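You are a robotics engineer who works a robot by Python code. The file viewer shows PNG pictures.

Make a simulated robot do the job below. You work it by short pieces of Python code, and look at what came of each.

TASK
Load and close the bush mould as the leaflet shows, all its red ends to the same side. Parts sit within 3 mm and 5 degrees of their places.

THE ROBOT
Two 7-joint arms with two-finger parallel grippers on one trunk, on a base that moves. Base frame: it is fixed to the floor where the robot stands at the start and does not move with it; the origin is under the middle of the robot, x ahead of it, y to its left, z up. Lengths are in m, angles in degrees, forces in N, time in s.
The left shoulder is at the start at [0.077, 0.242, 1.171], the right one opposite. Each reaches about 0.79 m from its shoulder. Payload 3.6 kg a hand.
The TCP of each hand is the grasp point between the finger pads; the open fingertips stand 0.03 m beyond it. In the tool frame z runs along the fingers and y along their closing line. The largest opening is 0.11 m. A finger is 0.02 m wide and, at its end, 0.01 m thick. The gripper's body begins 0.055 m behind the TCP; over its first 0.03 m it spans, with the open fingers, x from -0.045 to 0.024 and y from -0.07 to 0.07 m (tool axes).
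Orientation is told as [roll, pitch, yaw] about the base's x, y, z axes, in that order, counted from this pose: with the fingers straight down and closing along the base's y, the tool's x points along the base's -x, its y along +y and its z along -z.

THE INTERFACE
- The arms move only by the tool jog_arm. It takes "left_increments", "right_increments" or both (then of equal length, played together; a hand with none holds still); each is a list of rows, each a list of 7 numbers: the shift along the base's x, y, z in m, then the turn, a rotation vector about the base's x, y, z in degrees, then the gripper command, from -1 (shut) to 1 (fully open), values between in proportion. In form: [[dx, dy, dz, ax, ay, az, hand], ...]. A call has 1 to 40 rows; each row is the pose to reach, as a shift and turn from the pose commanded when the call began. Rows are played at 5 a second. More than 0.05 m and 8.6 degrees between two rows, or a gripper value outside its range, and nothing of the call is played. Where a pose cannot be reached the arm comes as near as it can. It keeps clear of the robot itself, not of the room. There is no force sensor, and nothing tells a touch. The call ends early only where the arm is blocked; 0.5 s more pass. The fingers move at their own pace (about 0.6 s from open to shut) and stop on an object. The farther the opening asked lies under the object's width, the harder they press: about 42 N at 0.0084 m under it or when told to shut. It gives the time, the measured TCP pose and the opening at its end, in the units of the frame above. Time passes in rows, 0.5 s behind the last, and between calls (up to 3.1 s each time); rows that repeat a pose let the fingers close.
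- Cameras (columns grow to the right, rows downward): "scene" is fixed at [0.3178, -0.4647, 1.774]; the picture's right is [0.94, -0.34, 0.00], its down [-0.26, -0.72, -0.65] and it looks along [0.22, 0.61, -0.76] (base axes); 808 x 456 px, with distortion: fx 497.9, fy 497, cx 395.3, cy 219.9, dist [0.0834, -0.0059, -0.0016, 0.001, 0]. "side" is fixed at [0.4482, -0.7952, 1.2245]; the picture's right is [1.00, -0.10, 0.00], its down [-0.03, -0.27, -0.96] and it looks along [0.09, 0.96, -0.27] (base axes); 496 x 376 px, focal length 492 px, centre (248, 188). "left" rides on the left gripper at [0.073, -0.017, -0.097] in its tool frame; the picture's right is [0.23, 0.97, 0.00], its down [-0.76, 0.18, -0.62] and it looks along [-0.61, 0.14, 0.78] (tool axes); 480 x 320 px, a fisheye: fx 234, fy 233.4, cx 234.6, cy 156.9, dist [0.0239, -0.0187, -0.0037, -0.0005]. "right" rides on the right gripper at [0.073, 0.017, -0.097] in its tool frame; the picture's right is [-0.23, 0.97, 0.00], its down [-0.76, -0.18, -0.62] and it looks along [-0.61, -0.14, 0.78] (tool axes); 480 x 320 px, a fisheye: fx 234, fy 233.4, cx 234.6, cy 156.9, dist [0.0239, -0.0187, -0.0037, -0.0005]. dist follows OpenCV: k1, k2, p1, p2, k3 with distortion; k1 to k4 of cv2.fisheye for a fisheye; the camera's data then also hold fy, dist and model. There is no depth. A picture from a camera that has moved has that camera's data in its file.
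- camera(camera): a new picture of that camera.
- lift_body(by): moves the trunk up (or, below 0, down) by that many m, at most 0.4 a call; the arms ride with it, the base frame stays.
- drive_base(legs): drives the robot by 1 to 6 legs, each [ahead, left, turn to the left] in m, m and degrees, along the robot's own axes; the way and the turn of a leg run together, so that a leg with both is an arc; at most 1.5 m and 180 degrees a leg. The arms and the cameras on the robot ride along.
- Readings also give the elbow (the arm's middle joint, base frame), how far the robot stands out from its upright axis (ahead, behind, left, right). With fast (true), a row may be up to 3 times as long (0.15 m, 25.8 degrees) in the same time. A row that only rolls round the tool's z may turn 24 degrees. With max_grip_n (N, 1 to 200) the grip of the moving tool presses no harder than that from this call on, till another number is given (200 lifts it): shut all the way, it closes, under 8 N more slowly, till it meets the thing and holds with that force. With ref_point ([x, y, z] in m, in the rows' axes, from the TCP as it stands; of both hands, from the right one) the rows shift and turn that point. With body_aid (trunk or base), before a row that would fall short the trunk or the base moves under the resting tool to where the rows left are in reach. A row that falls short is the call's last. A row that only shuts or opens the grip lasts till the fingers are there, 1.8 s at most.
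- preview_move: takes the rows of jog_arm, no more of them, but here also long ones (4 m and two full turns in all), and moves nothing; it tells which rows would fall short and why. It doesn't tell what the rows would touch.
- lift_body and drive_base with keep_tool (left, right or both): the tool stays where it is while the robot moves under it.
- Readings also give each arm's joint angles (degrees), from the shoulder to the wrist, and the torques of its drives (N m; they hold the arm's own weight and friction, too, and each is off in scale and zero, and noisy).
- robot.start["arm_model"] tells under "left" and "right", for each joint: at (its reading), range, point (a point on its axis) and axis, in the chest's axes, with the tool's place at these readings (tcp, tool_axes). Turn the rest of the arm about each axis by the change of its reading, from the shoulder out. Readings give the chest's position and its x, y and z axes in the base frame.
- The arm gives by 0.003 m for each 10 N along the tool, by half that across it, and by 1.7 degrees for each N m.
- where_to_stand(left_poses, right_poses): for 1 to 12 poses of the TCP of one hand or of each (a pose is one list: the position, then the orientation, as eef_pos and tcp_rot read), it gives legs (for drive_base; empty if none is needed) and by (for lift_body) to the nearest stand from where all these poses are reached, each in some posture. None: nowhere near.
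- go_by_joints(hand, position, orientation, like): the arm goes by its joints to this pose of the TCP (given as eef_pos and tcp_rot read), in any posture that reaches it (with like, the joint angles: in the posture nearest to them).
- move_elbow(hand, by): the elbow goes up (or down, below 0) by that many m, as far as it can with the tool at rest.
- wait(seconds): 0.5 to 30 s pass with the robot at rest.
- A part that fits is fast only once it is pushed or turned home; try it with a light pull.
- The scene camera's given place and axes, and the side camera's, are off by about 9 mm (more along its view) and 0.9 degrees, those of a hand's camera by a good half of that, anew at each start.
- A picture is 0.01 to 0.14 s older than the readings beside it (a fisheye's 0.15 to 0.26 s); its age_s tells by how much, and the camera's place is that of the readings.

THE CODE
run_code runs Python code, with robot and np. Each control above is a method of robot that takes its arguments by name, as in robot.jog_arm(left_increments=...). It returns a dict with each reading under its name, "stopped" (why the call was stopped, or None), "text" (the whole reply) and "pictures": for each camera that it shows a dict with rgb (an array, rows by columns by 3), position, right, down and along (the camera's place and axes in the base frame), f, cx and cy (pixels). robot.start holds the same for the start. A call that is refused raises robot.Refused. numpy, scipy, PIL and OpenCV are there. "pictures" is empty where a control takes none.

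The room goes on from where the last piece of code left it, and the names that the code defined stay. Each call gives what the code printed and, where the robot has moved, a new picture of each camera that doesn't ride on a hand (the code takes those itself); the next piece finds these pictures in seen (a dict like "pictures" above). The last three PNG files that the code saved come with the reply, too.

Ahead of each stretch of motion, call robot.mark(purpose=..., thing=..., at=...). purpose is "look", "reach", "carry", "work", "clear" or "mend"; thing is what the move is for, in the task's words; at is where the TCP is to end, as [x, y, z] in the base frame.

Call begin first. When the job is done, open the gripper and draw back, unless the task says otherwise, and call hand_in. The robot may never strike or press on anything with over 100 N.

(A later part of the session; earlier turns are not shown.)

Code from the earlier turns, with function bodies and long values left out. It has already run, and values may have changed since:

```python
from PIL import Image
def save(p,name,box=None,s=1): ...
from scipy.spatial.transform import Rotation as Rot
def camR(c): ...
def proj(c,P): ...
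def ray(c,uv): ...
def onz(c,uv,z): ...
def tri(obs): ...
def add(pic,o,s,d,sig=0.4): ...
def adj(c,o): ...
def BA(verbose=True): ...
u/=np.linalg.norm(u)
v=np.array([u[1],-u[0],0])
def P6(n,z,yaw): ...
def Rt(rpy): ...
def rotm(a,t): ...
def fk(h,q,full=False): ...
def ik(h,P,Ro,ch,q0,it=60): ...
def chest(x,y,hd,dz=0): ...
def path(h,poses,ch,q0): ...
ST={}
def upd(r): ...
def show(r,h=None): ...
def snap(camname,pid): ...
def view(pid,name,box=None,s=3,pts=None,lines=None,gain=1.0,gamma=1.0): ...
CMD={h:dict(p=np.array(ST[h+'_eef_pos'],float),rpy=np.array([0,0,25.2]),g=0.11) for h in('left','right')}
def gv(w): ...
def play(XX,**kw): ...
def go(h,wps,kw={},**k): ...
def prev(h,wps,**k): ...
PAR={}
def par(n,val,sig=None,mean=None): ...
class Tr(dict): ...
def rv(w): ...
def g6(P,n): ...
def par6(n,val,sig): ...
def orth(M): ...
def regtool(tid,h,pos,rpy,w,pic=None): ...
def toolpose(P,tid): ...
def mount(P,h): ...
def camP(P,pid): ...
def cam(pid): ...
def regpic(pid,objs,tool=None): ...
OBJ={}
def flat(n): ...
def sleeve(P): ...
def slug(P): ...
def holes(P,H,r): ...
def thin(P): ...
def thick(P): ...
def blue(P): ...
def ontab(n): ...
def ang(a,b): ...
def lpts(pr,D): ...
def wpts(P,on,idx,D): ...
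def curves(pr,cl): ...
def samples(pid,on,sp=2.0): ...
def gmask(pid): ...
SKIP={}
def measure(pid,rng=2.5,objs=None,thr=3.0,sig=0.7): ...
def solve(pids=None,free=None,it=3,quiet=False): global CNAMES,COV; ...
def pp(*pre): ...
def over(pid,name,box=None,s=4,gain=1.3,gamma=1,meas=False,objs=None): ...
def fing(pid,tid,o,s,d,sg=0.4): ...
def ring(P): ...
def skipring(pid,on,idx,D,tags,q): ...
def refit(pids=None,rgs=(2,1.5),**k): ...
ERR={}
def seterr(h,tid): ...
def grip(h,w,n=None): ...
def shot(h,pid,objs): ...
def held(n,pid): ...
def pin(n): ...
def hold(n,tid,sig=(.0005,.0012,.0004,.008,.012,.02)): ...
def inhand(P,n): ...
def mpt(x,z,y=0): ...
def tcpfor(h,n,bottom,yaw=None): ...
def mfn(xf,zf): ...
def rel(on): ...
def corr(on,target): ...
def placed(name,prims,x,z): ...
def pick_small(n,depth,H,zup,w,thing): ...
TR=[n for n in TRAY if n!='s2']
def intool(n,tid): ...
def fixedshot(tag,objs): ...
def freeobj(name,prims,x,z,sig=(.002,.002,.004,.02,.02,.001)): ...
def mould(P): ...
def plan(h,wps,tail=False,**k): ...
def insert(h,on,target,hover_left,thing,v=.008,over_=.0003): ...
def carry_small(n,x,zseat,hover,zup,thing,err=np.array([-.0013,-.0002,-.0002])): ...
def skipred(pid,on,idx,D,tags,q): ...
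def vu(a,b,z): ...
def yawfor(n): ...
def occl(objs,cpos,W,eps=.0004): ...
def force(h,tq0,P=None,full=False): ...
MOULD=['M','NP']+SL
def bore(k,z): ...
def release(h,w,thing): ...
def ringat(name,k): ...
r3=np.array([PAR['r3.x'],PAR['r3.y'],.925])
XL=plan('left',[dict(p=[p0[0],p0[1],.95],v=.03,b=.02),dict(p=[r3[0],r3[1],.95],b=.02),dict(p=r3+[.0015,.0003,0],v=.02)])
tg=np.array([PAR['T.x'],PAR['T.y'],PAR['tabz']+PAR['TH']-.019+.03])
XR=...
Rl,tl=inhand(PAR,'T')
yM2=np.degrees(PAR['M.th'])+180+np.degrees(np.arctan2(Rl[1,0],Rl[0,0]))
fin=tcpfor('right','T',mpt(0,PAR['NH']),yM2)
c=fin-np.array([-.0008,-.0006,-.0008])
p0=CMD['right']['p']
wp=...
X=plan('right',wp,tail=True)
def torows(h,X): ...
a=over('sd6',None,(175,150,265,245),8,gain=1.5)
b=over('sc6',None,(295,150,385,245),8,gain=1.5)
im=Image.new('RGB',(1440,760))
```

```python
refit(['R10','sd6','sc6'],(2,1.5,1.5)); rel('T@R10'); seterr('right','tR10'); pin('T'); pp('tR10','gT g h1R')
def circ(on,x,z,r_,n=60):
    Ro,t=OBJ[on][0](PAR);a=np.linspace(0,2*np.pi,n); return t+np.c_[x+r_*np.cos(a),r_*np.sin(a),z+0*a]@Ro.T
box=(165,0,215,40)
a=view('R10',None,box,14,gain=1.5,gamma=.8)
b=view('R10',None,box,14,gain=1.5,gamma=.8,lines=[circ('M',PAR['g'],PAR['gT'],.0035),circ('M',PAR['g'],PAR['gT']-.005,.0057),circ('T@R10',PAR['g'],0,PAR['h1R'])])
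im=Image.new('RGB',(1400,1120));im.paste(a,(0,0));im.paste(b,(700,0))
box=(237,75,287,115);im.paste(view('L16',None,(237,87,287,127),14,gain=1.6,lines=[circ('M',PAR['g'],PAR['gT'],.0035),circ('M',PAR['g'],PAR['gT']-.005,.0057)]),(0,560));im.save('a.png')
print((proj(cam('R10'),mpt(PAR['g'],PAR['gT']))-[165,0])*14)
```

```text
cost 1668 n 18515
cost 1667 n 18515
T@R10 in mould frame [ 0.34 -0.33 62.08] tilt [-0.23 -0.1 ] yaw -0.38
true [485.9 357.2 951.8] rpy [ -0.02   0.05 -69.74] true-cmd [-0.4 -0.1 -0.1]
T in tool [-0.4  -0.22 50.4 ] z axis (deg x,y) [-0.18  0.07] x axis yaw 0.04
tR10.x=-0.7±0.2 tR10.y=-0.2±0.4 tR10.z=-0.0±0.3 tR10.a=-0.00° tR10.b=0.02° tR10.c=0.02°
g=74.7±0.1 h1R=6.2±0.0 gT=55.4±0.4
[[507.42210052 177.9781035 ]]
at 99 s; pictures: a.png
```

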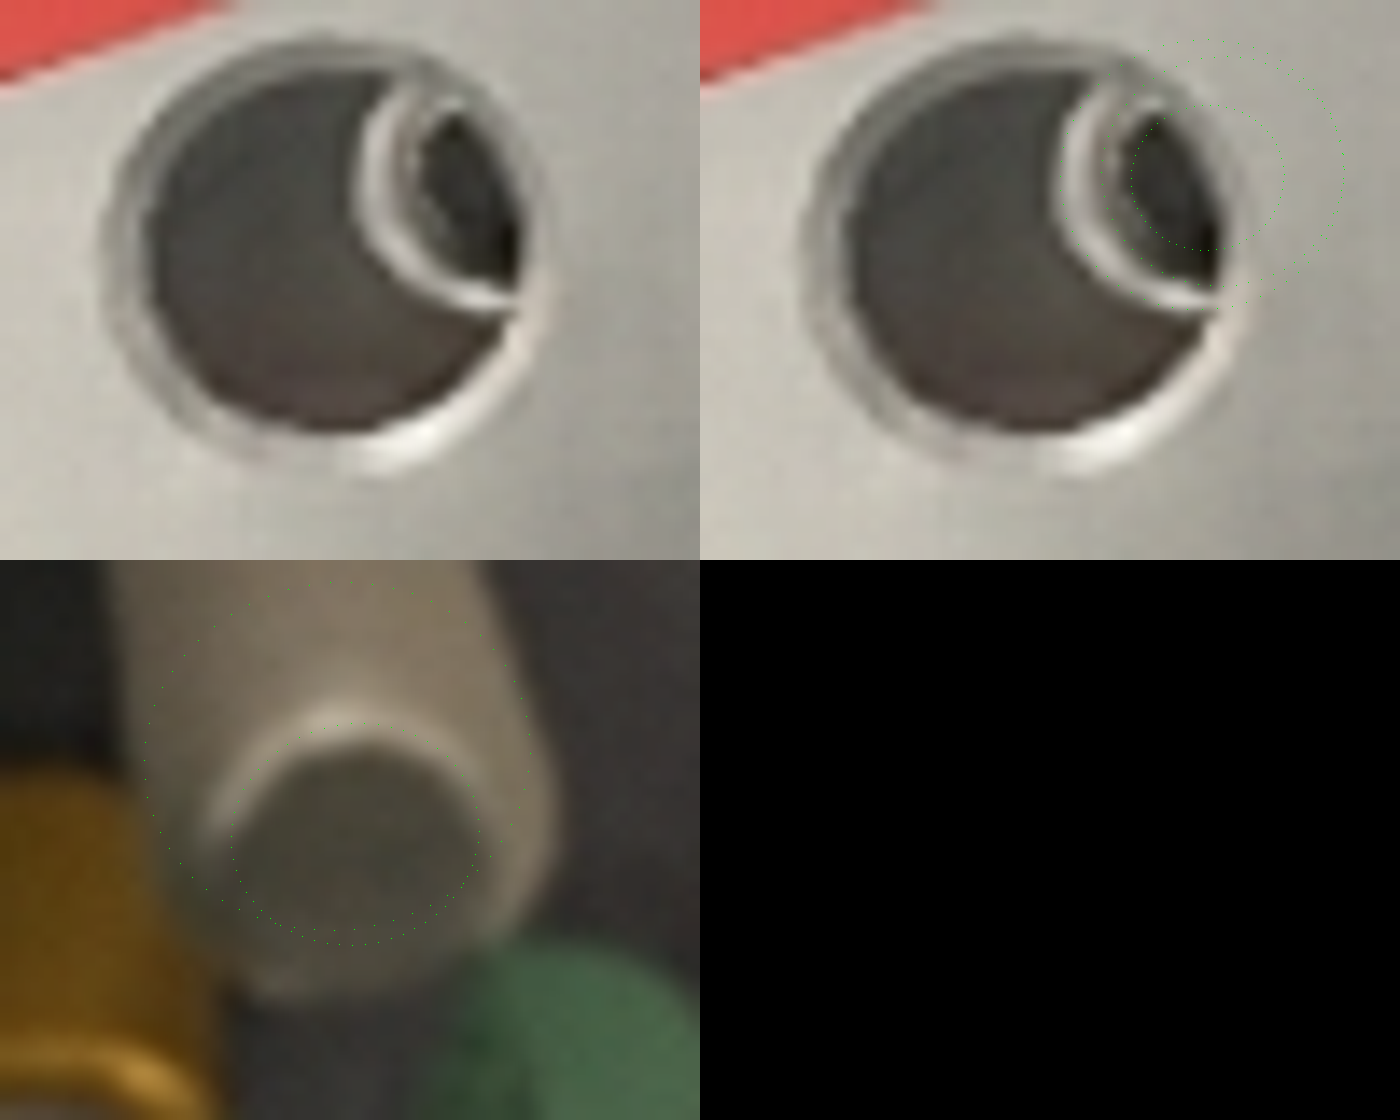

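```python
tqT=np.array(ST['right_joint torques'])
d=corr('T@R10',[0,0.0001,PAR['NH']]); cfin=CMD['right']['p']+d; print(d); y2=CMD['right']['rpy'][2]+.4
robot.mark(purpose='carry',thing='thick pot plate onto the guide pins',at=(cfin+ERR['right']).tolist())
r=go('right',[dict(p=cfin+[0,0,.041],yaw=y2,v=.003,b=.001),dict(p=cfin+[0,0,.027],v=.005)],ramp=1.5,tail=True)
force('right',tqT,np.array(ST['right_eef_pos'])-[0,0,.045])
shot('right','R11',MOULD); held('T','R11'); refit(['R11'],(3,2,1.5)); rel('T@R11'); seterr('right','tR11'); pin('T')
over('R11','b.png',(120,0,360,220),4,gain=1.5,gamma=.8);
```

```text
[-0.00028005 -0.00047363 -0.04471324]
right t 100.9 rows 8 cmd [0.4861 0.3569 0.9342] err [-0.4 -0.4 -0.5] rot [0.1, 0.2, -69.2] w 0.0559 
   q [104.2, -1.5, -104.9, 78.3, -109.0, 91.0, -34.3] tq [17.95, 0.76, 8.62, -0.09, 0.35, 0.34, 0.06]
force on hand, mould frame [ 0.7 -2.6  1.4] res [ 0.17 -0.35 -0.08  0.25 -0.03  0.01 -0.02]
cost 1687 n 18893
T@R11 in mould frame [-0.33  0.2  43.68] tilt [-0.28 -0.03] yaw 0.15
true [485.7 356.4 933.4] rpy [  0.07   0.11 -69.22] true-cmd [-0.4 -0.5 -0.7]
T in tool [-0.42 -0.27 50.42] z axis (deg x,y) [-0.17  0.1 ] x axis yaw 0.04
at 101 s; pictures: scene, side, b.png
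```

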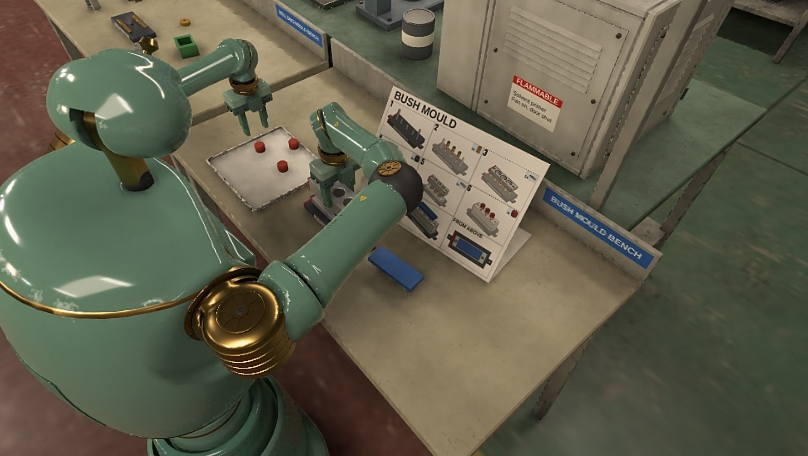

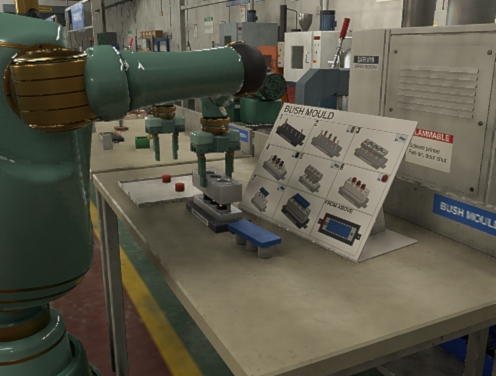

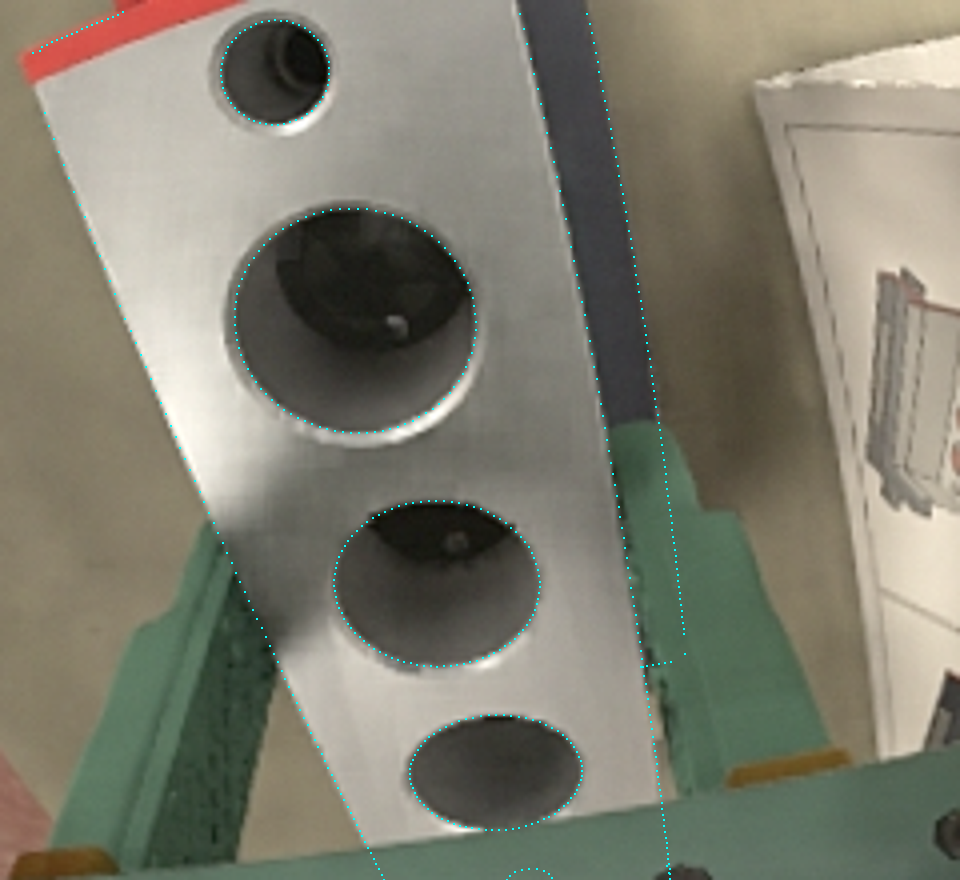

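```python
d=corr('T@R11',[-.0001,-.0003,PAR['NH']]); cfin=CMD['right']['p']+d-[0,0,.0006]; print(d,PAR['NH'])
robot.mark(purpose='carry',thing='thick pot plate onto the guide pins',at=(cfin+ERR['right']).tolist())
r=go('right',[dict(p=cfin+[0,0,.021],v=.006,b=.002),dict(p=cfin,v=.005)],ramp=1.5,tail=True)
force('right',tqT,np.array(ST['right_eef_pos'])-[0,0,.045])
shot('right','R12',MOULD); held('T','R12'); refit(['R12'],(3,2,1.5)); rel('T@R12'); seterr('right','tR12'); pin('T')
over('R12','b.png',(120,0,360,220),4,gain=1.5,gamma=.8)
fixedshot('7',MOULD+['T@R12','U']); view('sd7','c.png',(175,160,265,245),9,gain=1.5);
```

```text
[ 0.00039234  0.00039026 -0.02630836] 0.017370392629148943
right t 102.7 rows 9 cmd [0.4865 0.3573 0.9073] err [-1.7 -1.   1.7] rot [0.0, -0.1, -69.3] w 0.0559 
   q [101.5, -2.1, -106.3, 77.0, -110.1, 88.9, -33.7] tq [16.47, 0.11, 8.26, -0.26, 0.05, -0.02, 0.06]
force on hand, mould frame [-0.8 -1.4  5. ] res [-0.21 -0.84  0.21  0.31 -0.09  0.06 -0.02]
cost 1706 n 19267
T@R12 in mould frame [-0.43  0.22 19.52] tilt [-0.1  -0.06] yaw 0.08
true [485.7 356.5 909.3] rpy [  0.06  -0.05 -69.3 ] true-cmd [-0.8 -0.8  2. ]
T in tool [-0.44 -0.3  50.43] z axis (deg x,y) [-0.16  0.12] x axis yaw 0.03
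at 103 s; pictures: scene, side, b.png, c.png
```

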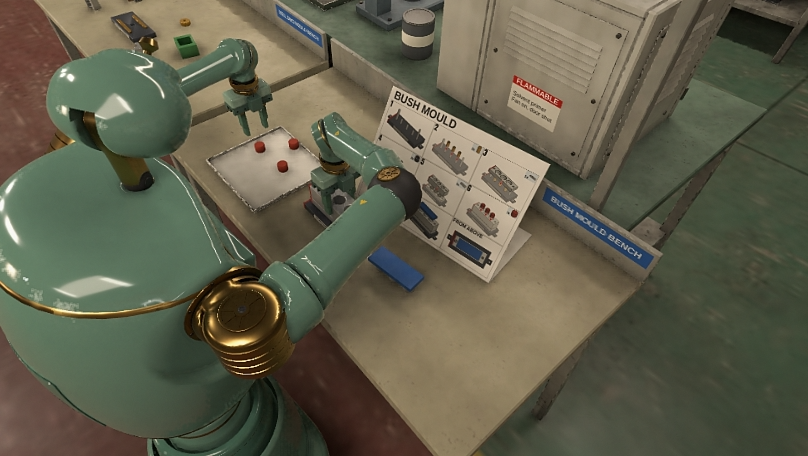

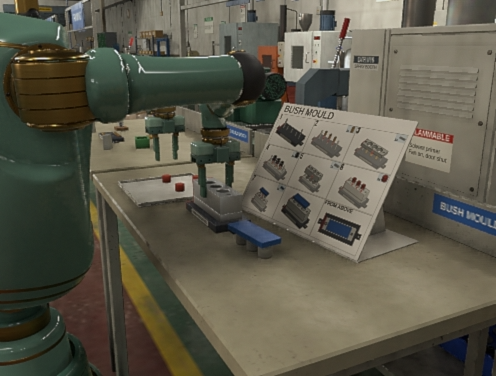

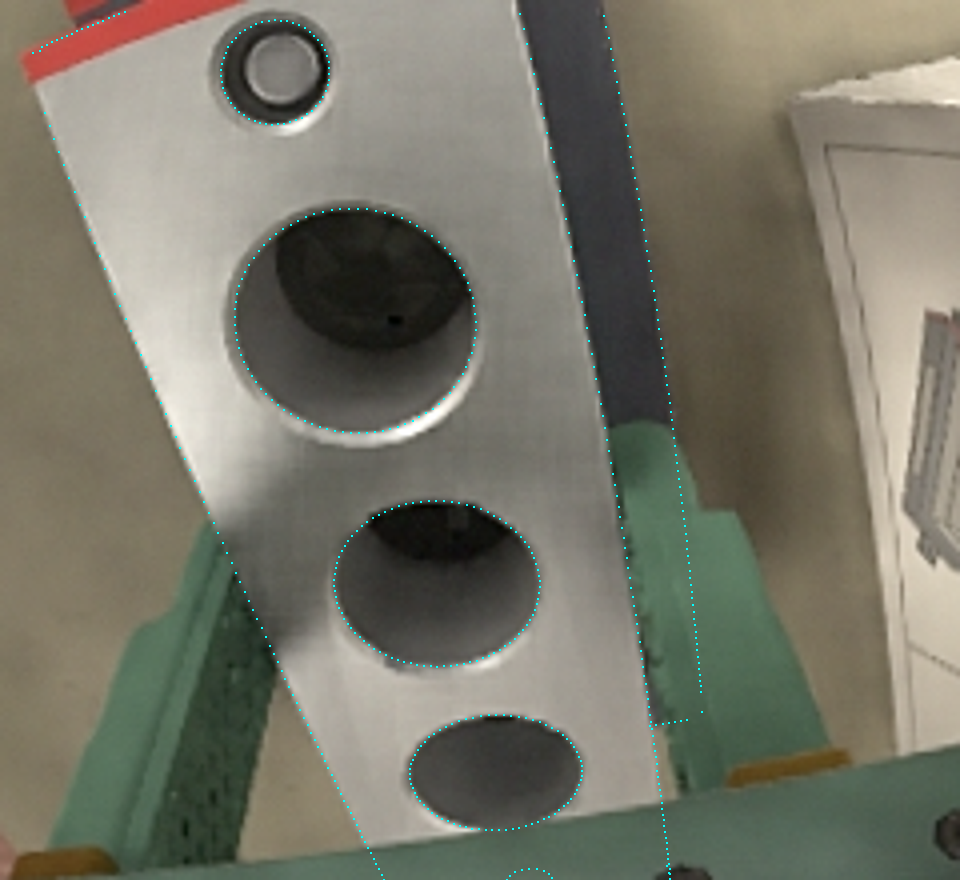

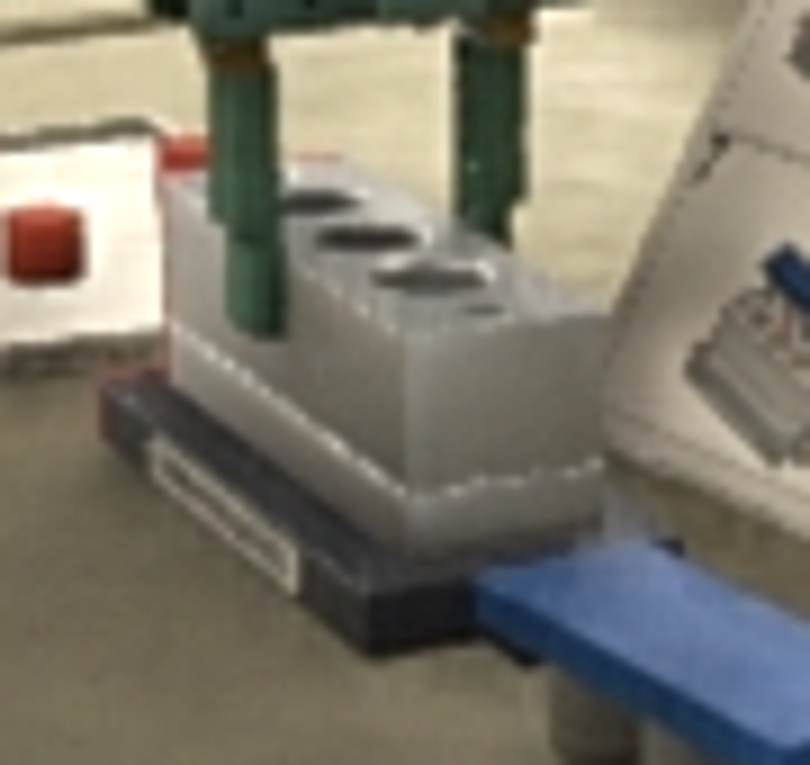

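```python
p0=CMD['right']['p'].copy()
robot.mark(purpose='work',thing='thick pot plate, pressed home',at=(p0+ERR['right']).tolist())
r=go('right',[dict(p=p0-[0,0,.0035],v=.002)],ramp=1)
force('right',tqT,np.array(ST['right_eef_pos'])-[0,0,.045])
shot('right','R13',MOULD); held('T','R13'); refit(['R13'],(2,1.5)); rel('T@R13'); seterr('right','tR13')
a=view('R12',None,(120,0,220,50),7,gain=1.5);b=view('R13',None,(120,0,220,50),7,gain=1.5)
im=Image.new('RGB',(700,700));im.paste(a,(0,0));im.paste(b,(0,350));im.save('a.png')
```

```text
right t 103.4 rows 3 cmd [0.4865 0.3573 0.9038] err [-1.7 -1.1  5.2] rot [0.0, 0.0, -69.3] w 0.0559 
   q [101.4, -2.0, -106.3, 77.0, -110.2, 88.8, -33.7] tq [13.19, -0.83, 5.69, 0.71, 0.49, 0.29, 0.11]
force on hand, mould frame [-0.4 -3.4 12.7] res [ 0.17 -1.19 -0.07  0.32 -0.09  0.05  0.03]
cost 1727 n 19642
T@R13 in mould frame [-0.4   0.28 19.52] tilt [-0.19 -0.08] yaw 0.1
true [485.7 356.4 909.3] rpy [  0.06   0.05 -69.29] true-cmd [-0.7 -0.9  5.5]
at 103 s; pictures: scene, side, a.png
```

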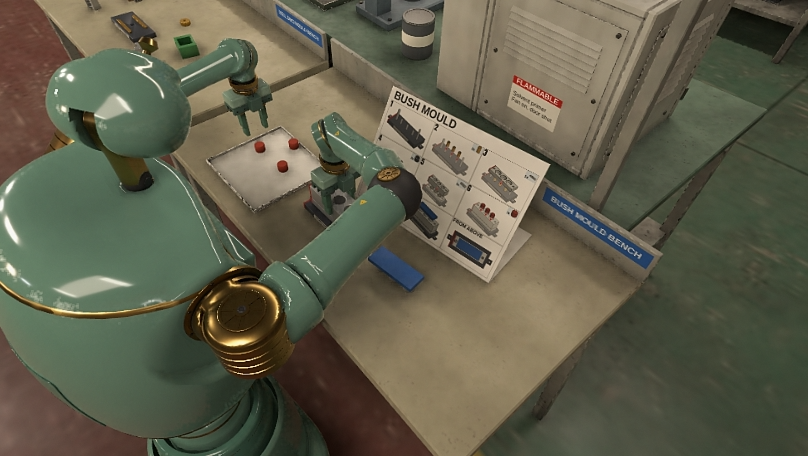

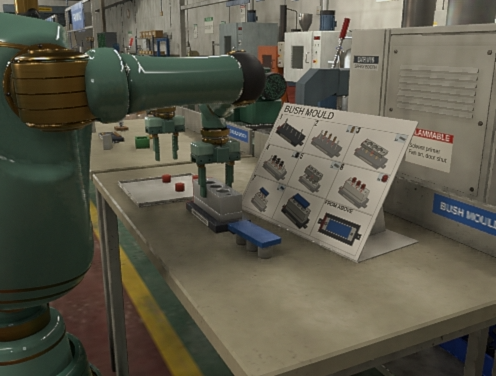

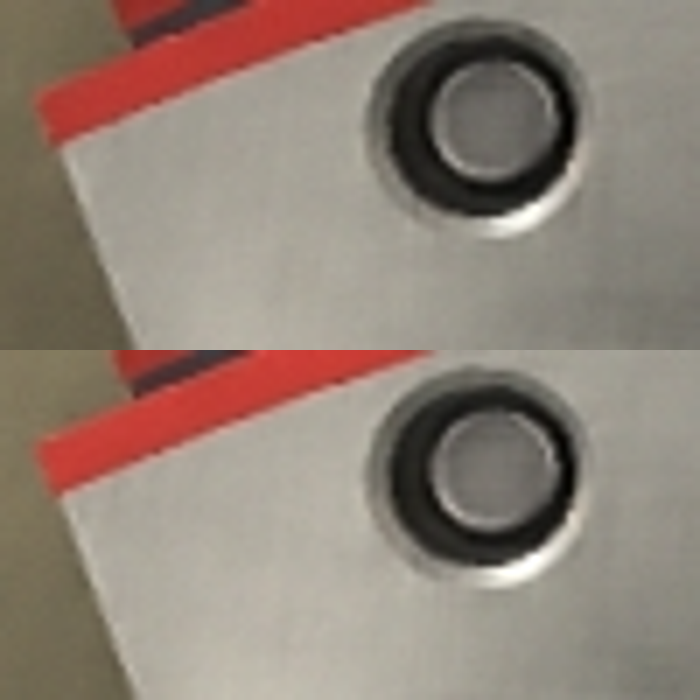

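```python
p0=CMD['right']['p'].copy()
robot.mark(purpose='clear',thing='thick pot plate',at=(p0+[0,0,.0055]).tolist())
r=go('right',[dict(p=p0+[0,0,.0055],g=.076,v=.003)],ramp=1)
freeobj('TP',thick,lambda P:0,lambda P:.0195,(.0005,.0005,.0004,.003,.003,.006)); MOULD2=['M','NP','TP']
assert ST['right_width']>.065
p0=CMD['right']['p']; yU=np.degrees(PAR['U.th'])+180; park=vu(.572,-.12,.955)
wpR=[dict(p=[p0[0],p0[1],.962],v=.03,b=.02),dict(p=park,yaw=yU)]
prev('right',wpR); XR=plan('right',wpR)
seterr_=toolpose(PAR,'tL28')[1]-CMD['left']['p']; print(seterr_)
tg=np.array([PAR['r3.x'],PAR['r3.y'],PAR['trayz']+.0135+.03]); c=tg-np.array([0,0,-.0003])
XL=plan('left',[dict(p=c+[0,0,.02],v=.015,b=.01),dict(p=c,v=.008)])
XL=np.vstack([np.repeat(np.r_[CMD['left']['p'],CMD['left']['rpy'],CMD['left']['g']][None],max(0,len(XR)-len(XL)),0),XL])
robot.mark(purpose='reach',thing='first red slug',at=tg.tolist())
r=play({'left':XL,'right':XR})
r=grip('left',0); TR.remove('r3')
shot('left','L29',TR); hold('r3','tL29'); held('r3','L29'); shot('right','R14',['U']); fixedshot('8',MOULD2+['U']); refit(['L29','sd8','sc8'],(2,1.5)); pin('r3'); seterr('left','tL29'); pp('oTP')
over('L29','a.png',(100,0,400,210),3.5,gain=1.3);over('R14','b.png',(100,0,400,220),3,gain=1.2)
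a=view('sd8',None,(175,160,265,245),8,gain=1.5);b=view('sc8',None,(295,165,385,250),8,gain=1.5)
im=Image.new('RGB',(1440,680));im.paste(a,(0,0));im.paste(b,(720,0));im.save('c.png')
```

```text
right t 104.6 rows 3 cmd [0.4865 0.3573 0.9093] err [-1.7 -1.9  0.8] rot [-0.1, 0.0, -69.1] w 0.0759 
   q [101.5, -2.0, -106.3, 77.2, -110.0, 88.8, -33.9] tq [15.59, 0.04, 6.53, -0.73, -0.16, -0.13, 0.11]
11 every row is in reach
[-0.0001339   0.00061136  0.00092672]
left t 107.3 rows 11 cmd [0.345  0.6909 0.867 ] err [-1.  -0.9 -0.3] rot [-0.1, 0.1, -69.5] w 0.044 
   q [43.4, 53.6, -28.5, 89.9, 103.7, -124.6, -34.4] tq [12.74, 8.22, 5.92, 3.27, -0.1, -0.03, 0.05]
right t 107.3 rows 11 cmd [0.5777 0.0887 0.955 ] err [-1.1 -3.2 -0.5] rot [0.0, 0.0, -62.5] w 0.0759 
   q [115.0, 48.7, -114.2, 116.4, -112.1, 88.7, -53.5] tq [13.32, -1.22, 6.28, -0.74, -0.19, -0.03, 0.19]
left t 109.0 rows 1 cmd [0.345  0.6909 0.867 ] err [-0.3 -1.3  0.4] rot [-0.1, -0.1, -69.6] w 0.0267 
   q [43.7, 53.7, -28.8, 89.9, 104.0, -124.8, -34.2] tq [12.07, 8.27, 5.78, 2.77, -0.16, 0.0, 0.02]
cost 1791 n 20505
r3 in tool [-0.67  0.29 43.73] z axis (deg x,y) [0.28 0.09] x axis yaw 110.43
true [344.5 691.1 867.1] rpy [ -0.12  -0.03 -69.58] true-cmd [-0.6  0.2  0. ]
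oTP.x=-0.1±0.4 oTP.y=0.2±0.3 oTP.z=-0.2±0.3 oTP.a=-0.03° oTP.b=0.01° oTP.c=0.09°
at 109 s; pictures: scene, side, a.png, b.png, c.png
```

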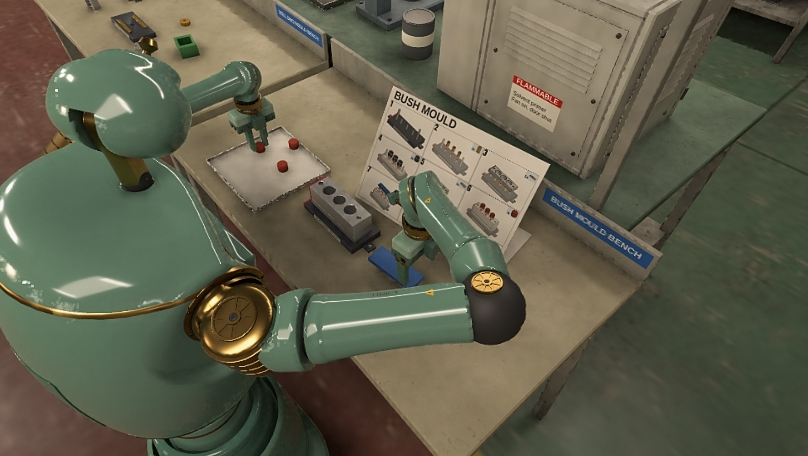

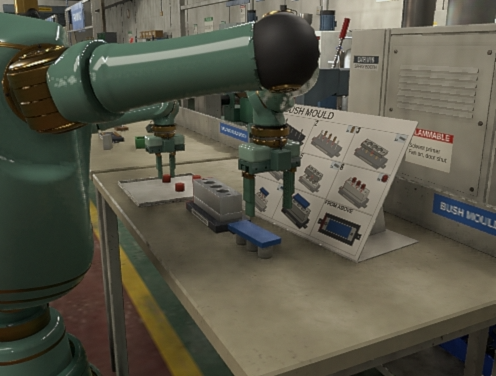

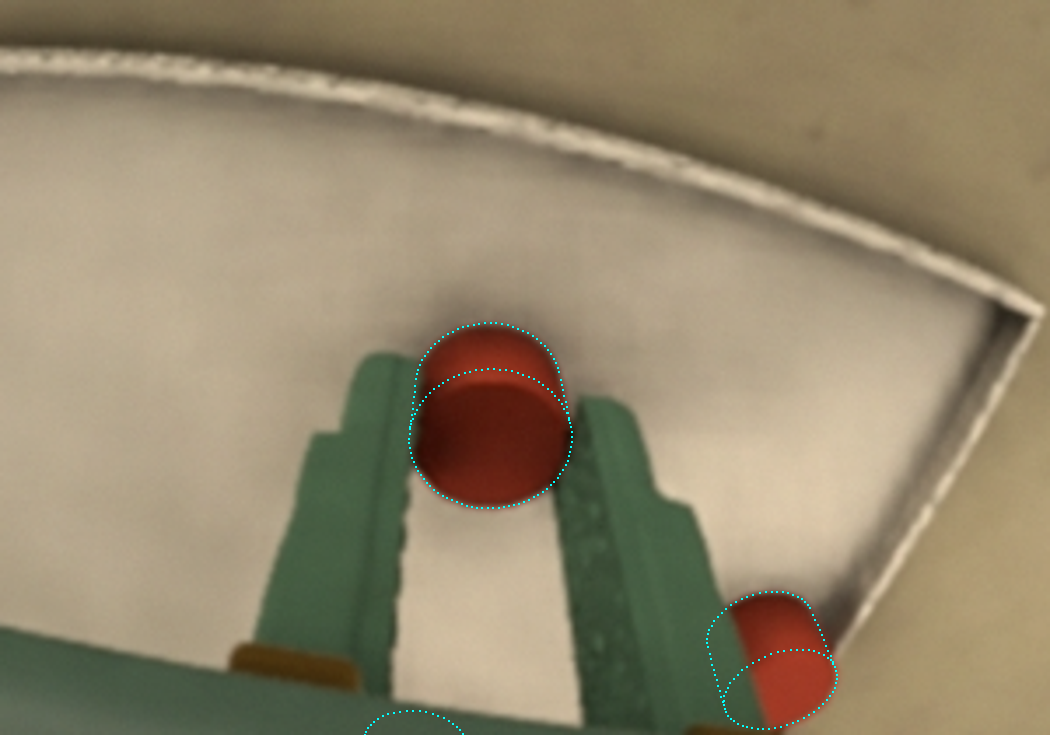

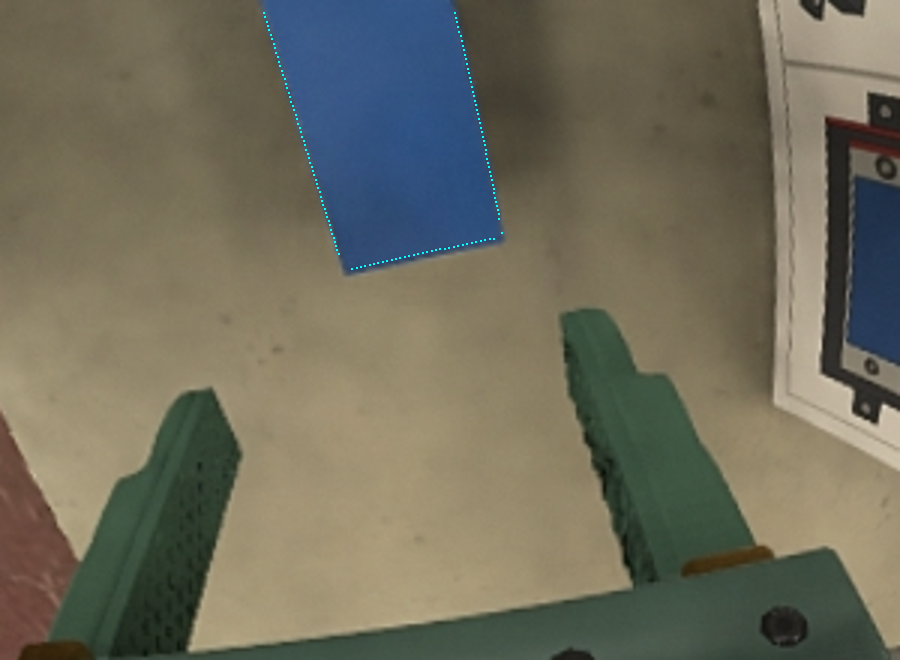

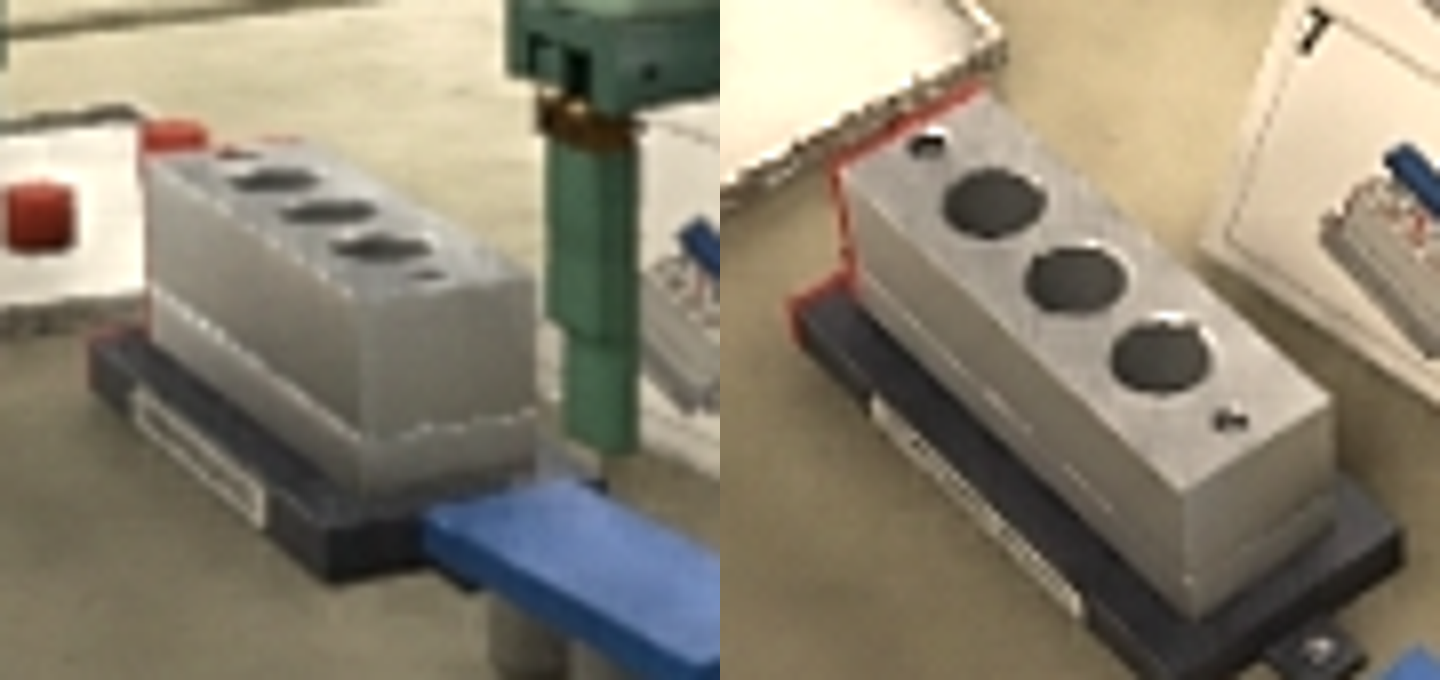

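```python
def skipslug(pid,on,idx,D,tags,q):
    if on[0]!='r': return np.zeros(len(idx),bool)
    Ro,t=OBJ[on][0](PAR);cl=(cam(pid)['position']-t)@Ro; return (tags=='top')&((D[:,0]*cl[0]+D[:,1]*cl[1])>PAR['rR'])
SKIP['slug']=skipslug
def pot(k,z):
    Ro,t=OBJ['M'][0](PAR);Rb,tb=OBJ['TP'][0](PAR); p=Ro.T@(tb+Rb@np.array([k*PAR['pitch'],0,0])-t); return [p[0],p[1],z]
ZT=.0195+.042
r=carry_small('r3',-PAR['pitch'],ZT-.013,.019,.972,'first red slug into its pot',err=np.array([-.001,-.0007,-.0005]))
shot('left','L30',MOULD2); held('r3','L30')
refit(['L29','L30'],(3,2,1.5)); rel('r3@L30'); print(np.array(pot(-1,0))*1e3); seterr('left','tL30'); pin('r3'); pp('tL30','oTP','TH')
over('L30','c.png',(120,0,380,210),4,gain=1.5,meas=True);
```

```text
left t 113.1 rows 19 cmd [0.5009 0.3184 0.9511] err [-0.6 -1.   0.6] rot [-0.1, -0.1, -69.4] w 0.0267 
   q [78.0, 12.8, -68.7, 94.0, 120.5, -135.7, 30.5] tq [16.47, -0.98, 5.96, 2.37, 0.0, 0.0, 0.07]
cost 1816 n 20846
r3@L30 in mould frame [-41.38  -0.18  68.44] tilt [ 0.24 -0.13] yaw -110.47
[-42.18160449   0.29991322   0.        ]
true [499.9 318.4 951.6] rpy [ -0.02  -0.09 -69.46] true-cmd [-1.1 -0.1  0.5]
r3 in tool [-0.72  0.32 43.77] z axis (deg x,y) [0.15 0.11] x axis yaw 110.43
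tL30.x=0.4±0.2 tL30.y=0.3±0.3 tL30.z=-0.2±0.3 tL30.a=0.02° tL30.b=-0.01° tL30.c=-0.02°
oTP.x=-0.3±0.2 oTP.y=0.3±0.2 oTP.z=-0.1±0.3 oTP.a=-0.04° oTP.b=0.07° oTP.c=0.05°
TH=40.1±0.3
at 113 s; pictures: scene, side, c.png
```

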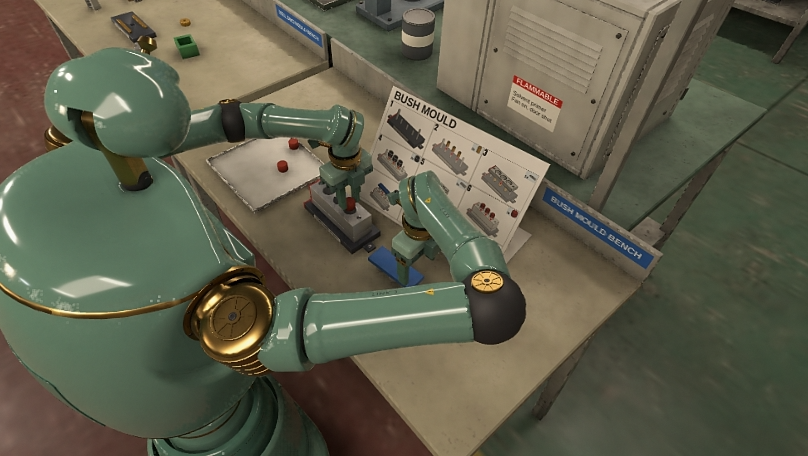

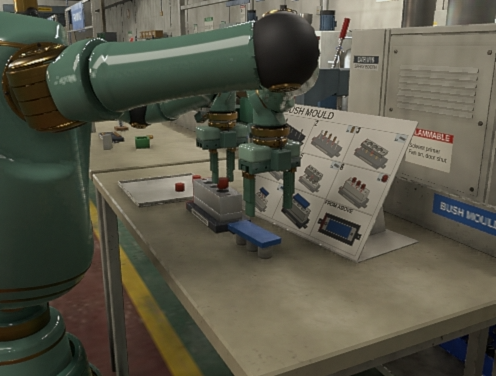

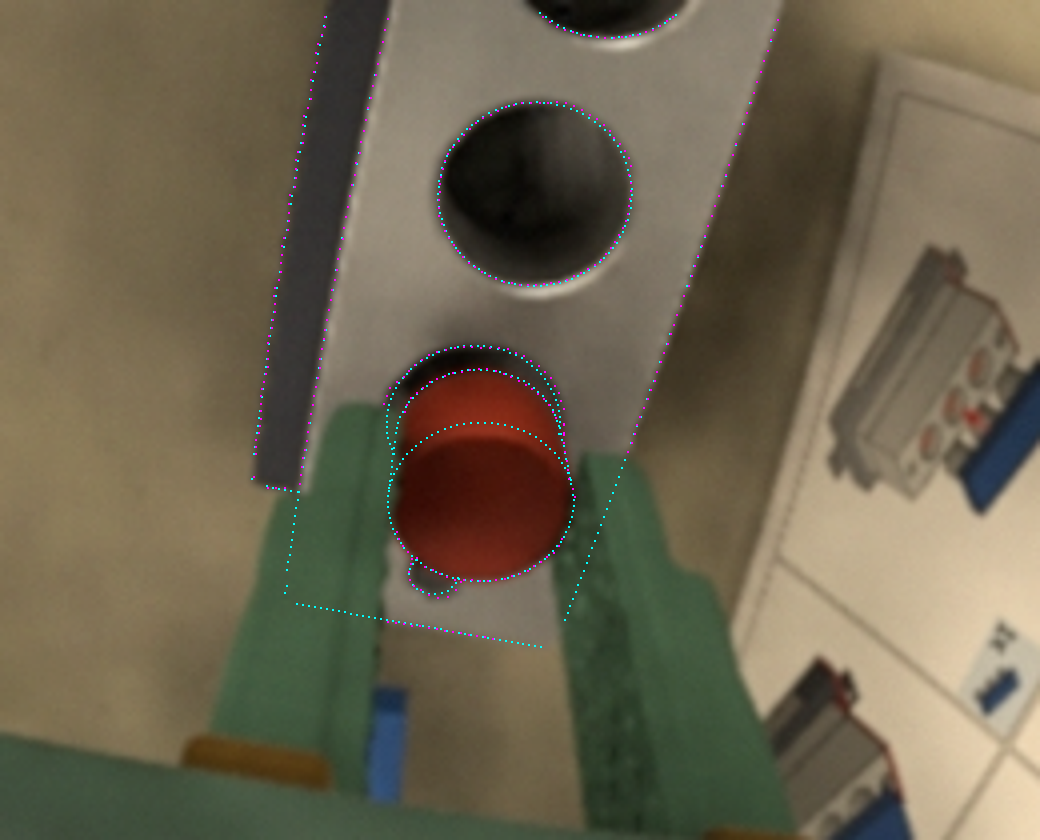

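```python
tq0=np.array(ST['left_joint torques'])
zs=ZT+.001-(inhand(PAR,'r3')[1][2]-.03)
r=insert('left','r3@L30',pot(-1,zs),.003,'first red slug into its pot',v=.007,over_=0)
F=force('left',tq0); assert np.linalg.norm(F)<8 and ST['left_eef_pos'][2]-CMD['left']['p'][2]<.0025
r=release('left',.042,'first red slug')
shot('left','L31',MOULD2); refit(['L31'],(2,1.5)); view('L31','c.png',(160,40,320,190),6,gain=1.8);
```

```text
left t 114.4 rows 5 cmd [0.5008 0.3175 0.9314] err [-0.9  0.3  0.2] rot [-0.2, -0.1, -69.5] w 0.0267 
   q [74.3, 12.3, -67.5, 93.4, 116.6, -135.7, 28.9] tq [16.24, -1.54, 6.26, 2.68, -0.1, 0.03, 0.02]
force on hand, mould frame [0.8 0.8 0.1] res [-0.39 -0.29  0.15  0.32 -0.01 -0.04 -0.05]
left t 115.1 rows 1 cmd [0.5008 0.3175 0.9314] err [-1.1 -0.1  0.2] rot [-0.2, -0.1, -69.5] w 0.0414 
   q [74.3, 12.3, -67.6, 93.4, 116.7, -135.7, 28.9] tq [16.65, -1.82, 5.98, 2.22, -0.04, -0.04, 0.09]
cost 1848 n 21197
at 115 s; pictures: scene, side, c.png
```

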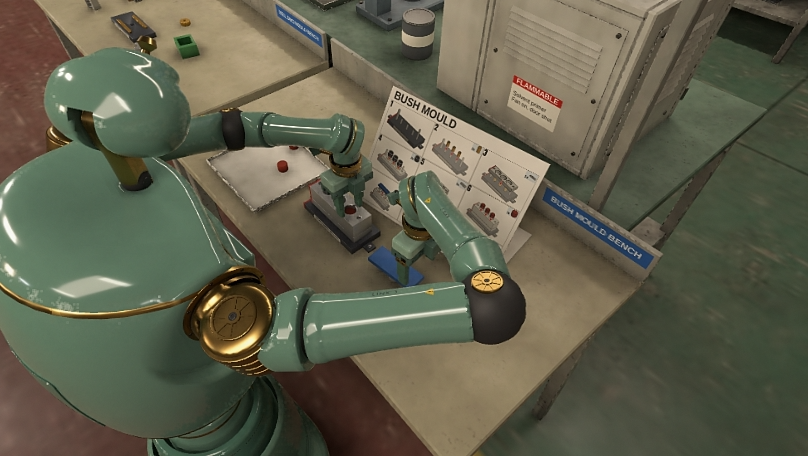

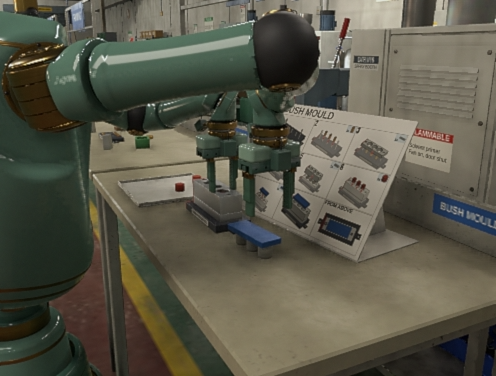

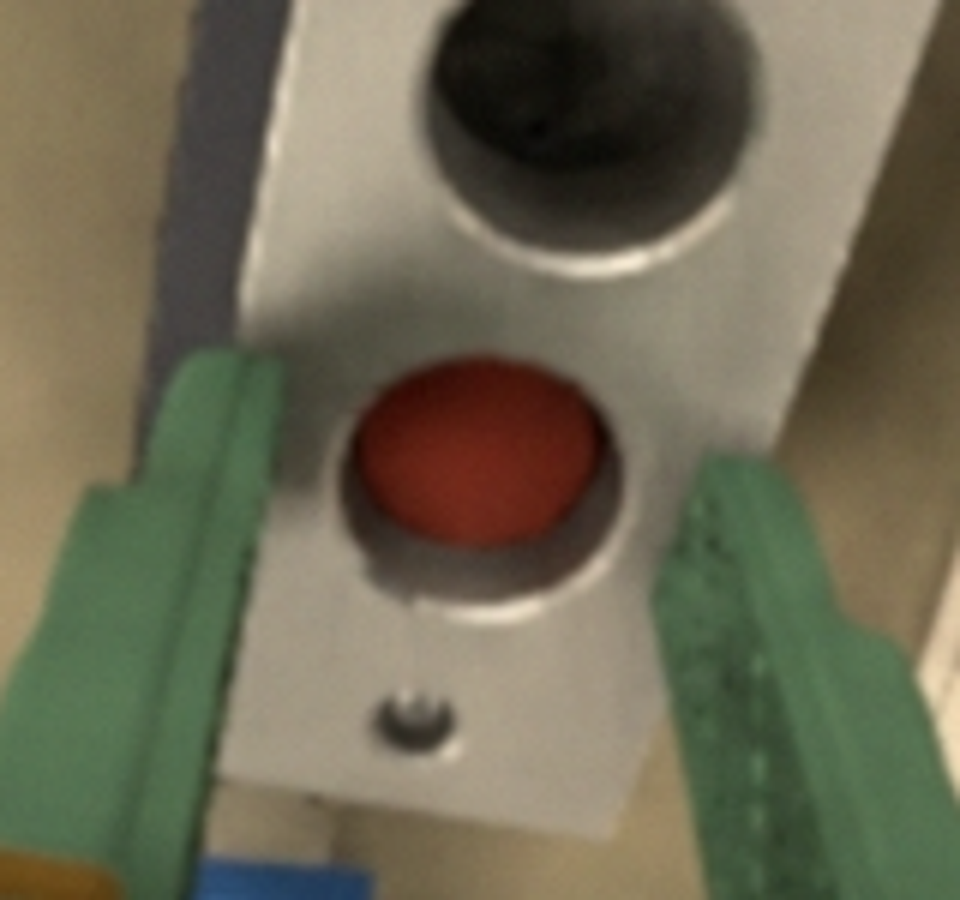

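```python
def fetch_slug(n,k,nth,pa,pb):
    ERR['left']=np.array([-.001,-.0003,-.0002])
    r=pick_small(n,PAR['rH']-.0135,'rH',.965,.042,nth+' red slug')
    r=grip('left',0); TR.remove(n); assert .025<ST['left_width']<.029
    shot('left',pa,TR); hold(n,'t'+pa); held(n,pa); refit([pa],(3,2,1.5)); pin(n); seterr('left','t'+pa)
    r=carry_small(n,k*PAR['pitch'],ZT-.013,.019,.972,nth+' red slug into its pot',err=np.array([-.001,-.0002,0]))
    shot('left',pb,MOULD2); held(n,pb)
    refit([pb],(3,2,1.5)); rel(n+'@'+pb); print(np.array(pot(k,0))*1e3); seterr('left','t'+pb); pin(n)
    over(pb,'c.png',(120,0,380,210),4,gain=1.5,meas=True)
def drop_slug(n,k,nth,pb,pc):
    tq0=np.array(ST['left_joint torques']); zs=ZT+.001-(inhand(PAR,n)[1][2]-.03)
    r=insert('left',n+'@'+pb,pot(k,zs),.003,nth+' red slug into its pot',v=.007,over_=0)
    F=force('left',tq0); assert np.linalg.norm(F)<8 and ST['left_eef_pos'][2]-CMD['left']['p'][2]<.0025
    r=release('left',.042,nth+' red slug')
    shot('left',pc,MOULD2); refit([pc],(2,1.5)); view(pc,'b.png',(160,20,320,210),5,gain=1.8)
fetch_slug('r1',0,'second','L32','L33')
```

```text
left t 118.4 rows 15 cmd [0.3891 0.5913 0.867 ] err [ 0.1 -0.8  0.5] rot [-0.2, -0.1, -69.5] w 0.0414 
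   q [47.9, 46.1, -38.4, 99.1, 105.2, -129.4, -14.4] tq [13.24, 5.78, 5.69, 3.36, -0.12, 0.04, 0.02]
left t 119.8 rows 1 cmd [0.3891 0.5913 0.867 ] err [ 0.6 -0.6  0.6] rot [0.0, 0.2, -69.5] w 0.0267 
   q [48.1, 46.2, -38.7, 99.3, 105.0, -129.5, -14.1] tq [13.46, 4.66, 5.2, 2.82, -0.07, -0.05, 0.02]
cost 1853 n 21336
r1 in tool [ 0.39  0.21 44.39] z axis (deg x,y) [0.44 0.13] x axis yaw 110.54
true [388.7 590.9 867.6] rpy [ -0.05   0.18 -69.47] true-cmd [-0.5 -0.4  0.6]
left t 123.1 rows 15 cmd [0.4866 0.3561 0.9513] err [0.5 1.  0.5] rot [0.0, 0.1, -69.5] w 0.0266 
   q [76.5, 19.0, -66.4, 98.0, 122.3, -137.7, 29.1] tq [16.46, -0.11, 6.13, 2.42, 0.01, -0.04, 0.06]
cost 1891 n 21743
r1@L33 in mould frame [ 0.21 -0.65 67.66] tilt [ 0.31 -0.24] yaw -110.67
[-0.21587288  0.23041142  0.        ]
true [486.2 356.3 951.5] rpy [ -0.08   0.09 -69.54] true-cmd [-0.4  0.2  0.1]
r1 in tool [ 0.39  0.24 44.4 ] z axis (deg x,y) [0.4  0.15] x axis yaw 110.54
at 123 s; pictures: scene, side, c.png
```

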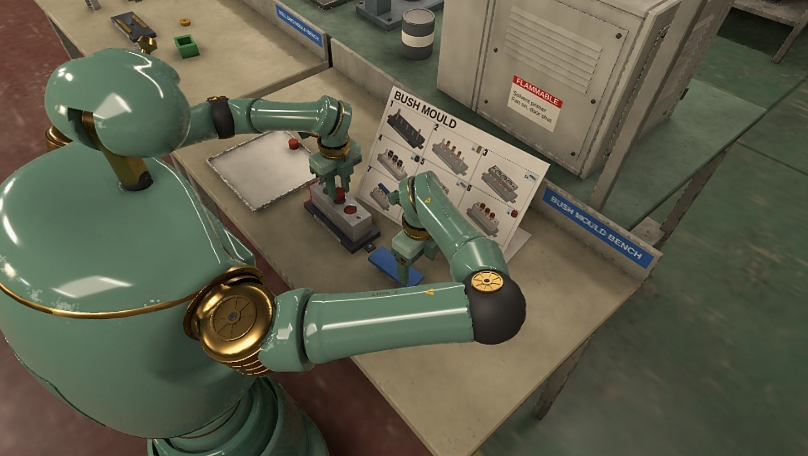

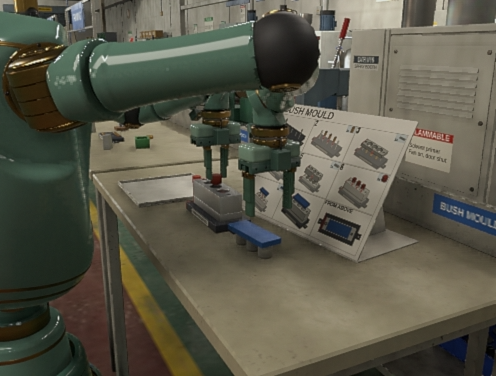

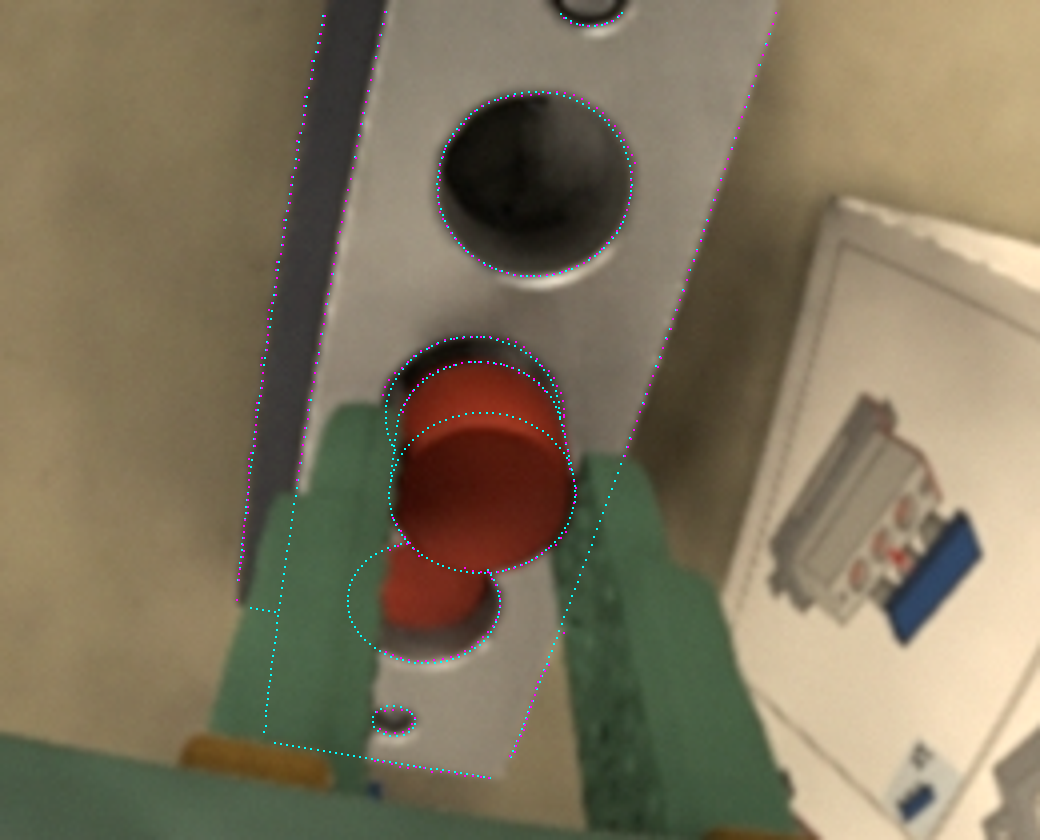

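```python
drop_slug('r1',0,'second','L33','L34')
fetch_slug('r2',1,'third','L35','L36')
```

```text
left t 124.4 rows 5 cmd [0.4859 0.3554 0.9318] err [-2.3 -1.2  0.2] rot [0.1, 0.1, -69.5] w 0.0266 
   q [73.4, 18.8, -66.1, 98.2, 118.3, -136.5, 27.4] tq [13.82, -1.22, 5.05, 2.29, 0.45, 0.26, 0.01]
force on hand, mould frame [ 1.2 -1.6  4.3] res [-0.49 -0.65  0.31 -0.08  0.01 -0.06 -0.05]
left t 125.2 rows 1 cmd [0.4859 0.3554 0.9318] err [-1.6 -2.3 -0.6] rot [0.0, 0.2, -69.5] w 0.0418 
   q [73.4, 18.8, -66.2, 98.2, 118.2, -136.5, 27.5] tq [16.57, -1.27, 6.24, 2.39, 0.03, -0.08, 0.01]
cost 1924 n 22113
left t 128.7 rows 16 cmd [0.4389 0.674  0.867 ] err [ 0.3 -1.4  1. ] rot [0.1, 0.1, -69.5] w 0.0418 
   q [56.5, 36.5, -32.1, 71.9, 94.7, -128.7, -35.3] tq [15.85, 4.94, 4.44, 4.18, -0.02, -0.04, 0.06]
left t 130.1 rows 1 cmd [0.4389 0.674  0.867 ] err [ 0.1 -1.5  0.7] rot [-0.1, 0.1, -69.5] w 0.0269 
   q [56.6, 36.4, -32.2, 71.7, 94.8, -128.9, -35.3] tq [16.85, 3.89, 4.37, 3.81, -0.07, -0.01, 0.07]
cost 1927 n 22175
r2 in tool [-0.81  0.26 44.08] z axis (deg x,y) [0.24 0.12] x axis yaw 110.48
true [437.7 674.  867.5] rpy [ -0.12   0.1  -69.53] true-cmd [-1.3  0.   0.5]
left t 133.5 rows 16 cmd [0.4714 0.3964 0.951 ] err [-0.1 -1.2 -1.3] rot [-0.1, 0.1, -69.5] w 0.0269 
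   q [76.4, 26.0, -66.2, 101.2, 122.5, -135.3, 24.2] tq [15.98, 0.33, 6.46, 2.0, 0.01, -0.03, 0.05]
cost 1955 n 22529
r2@L36 in mould frame [41.04 -0.74 67.47] tilt [ 0.12 -0.31] yaw -110.58
[41.92930668  0.23461128  0.        ]
true [471.6 395.7 950.9] rpy [ -0.16   0.1  -69.51] true-cmd [ 0.1 -0.8 -0.1]
r2 in tool [-0.76  0.25 44.04] z axis (deg x,y) [0.22 0.14] x axis yaw 110.48
at 133 s; pictures: scene, side, b.png, c.png
```

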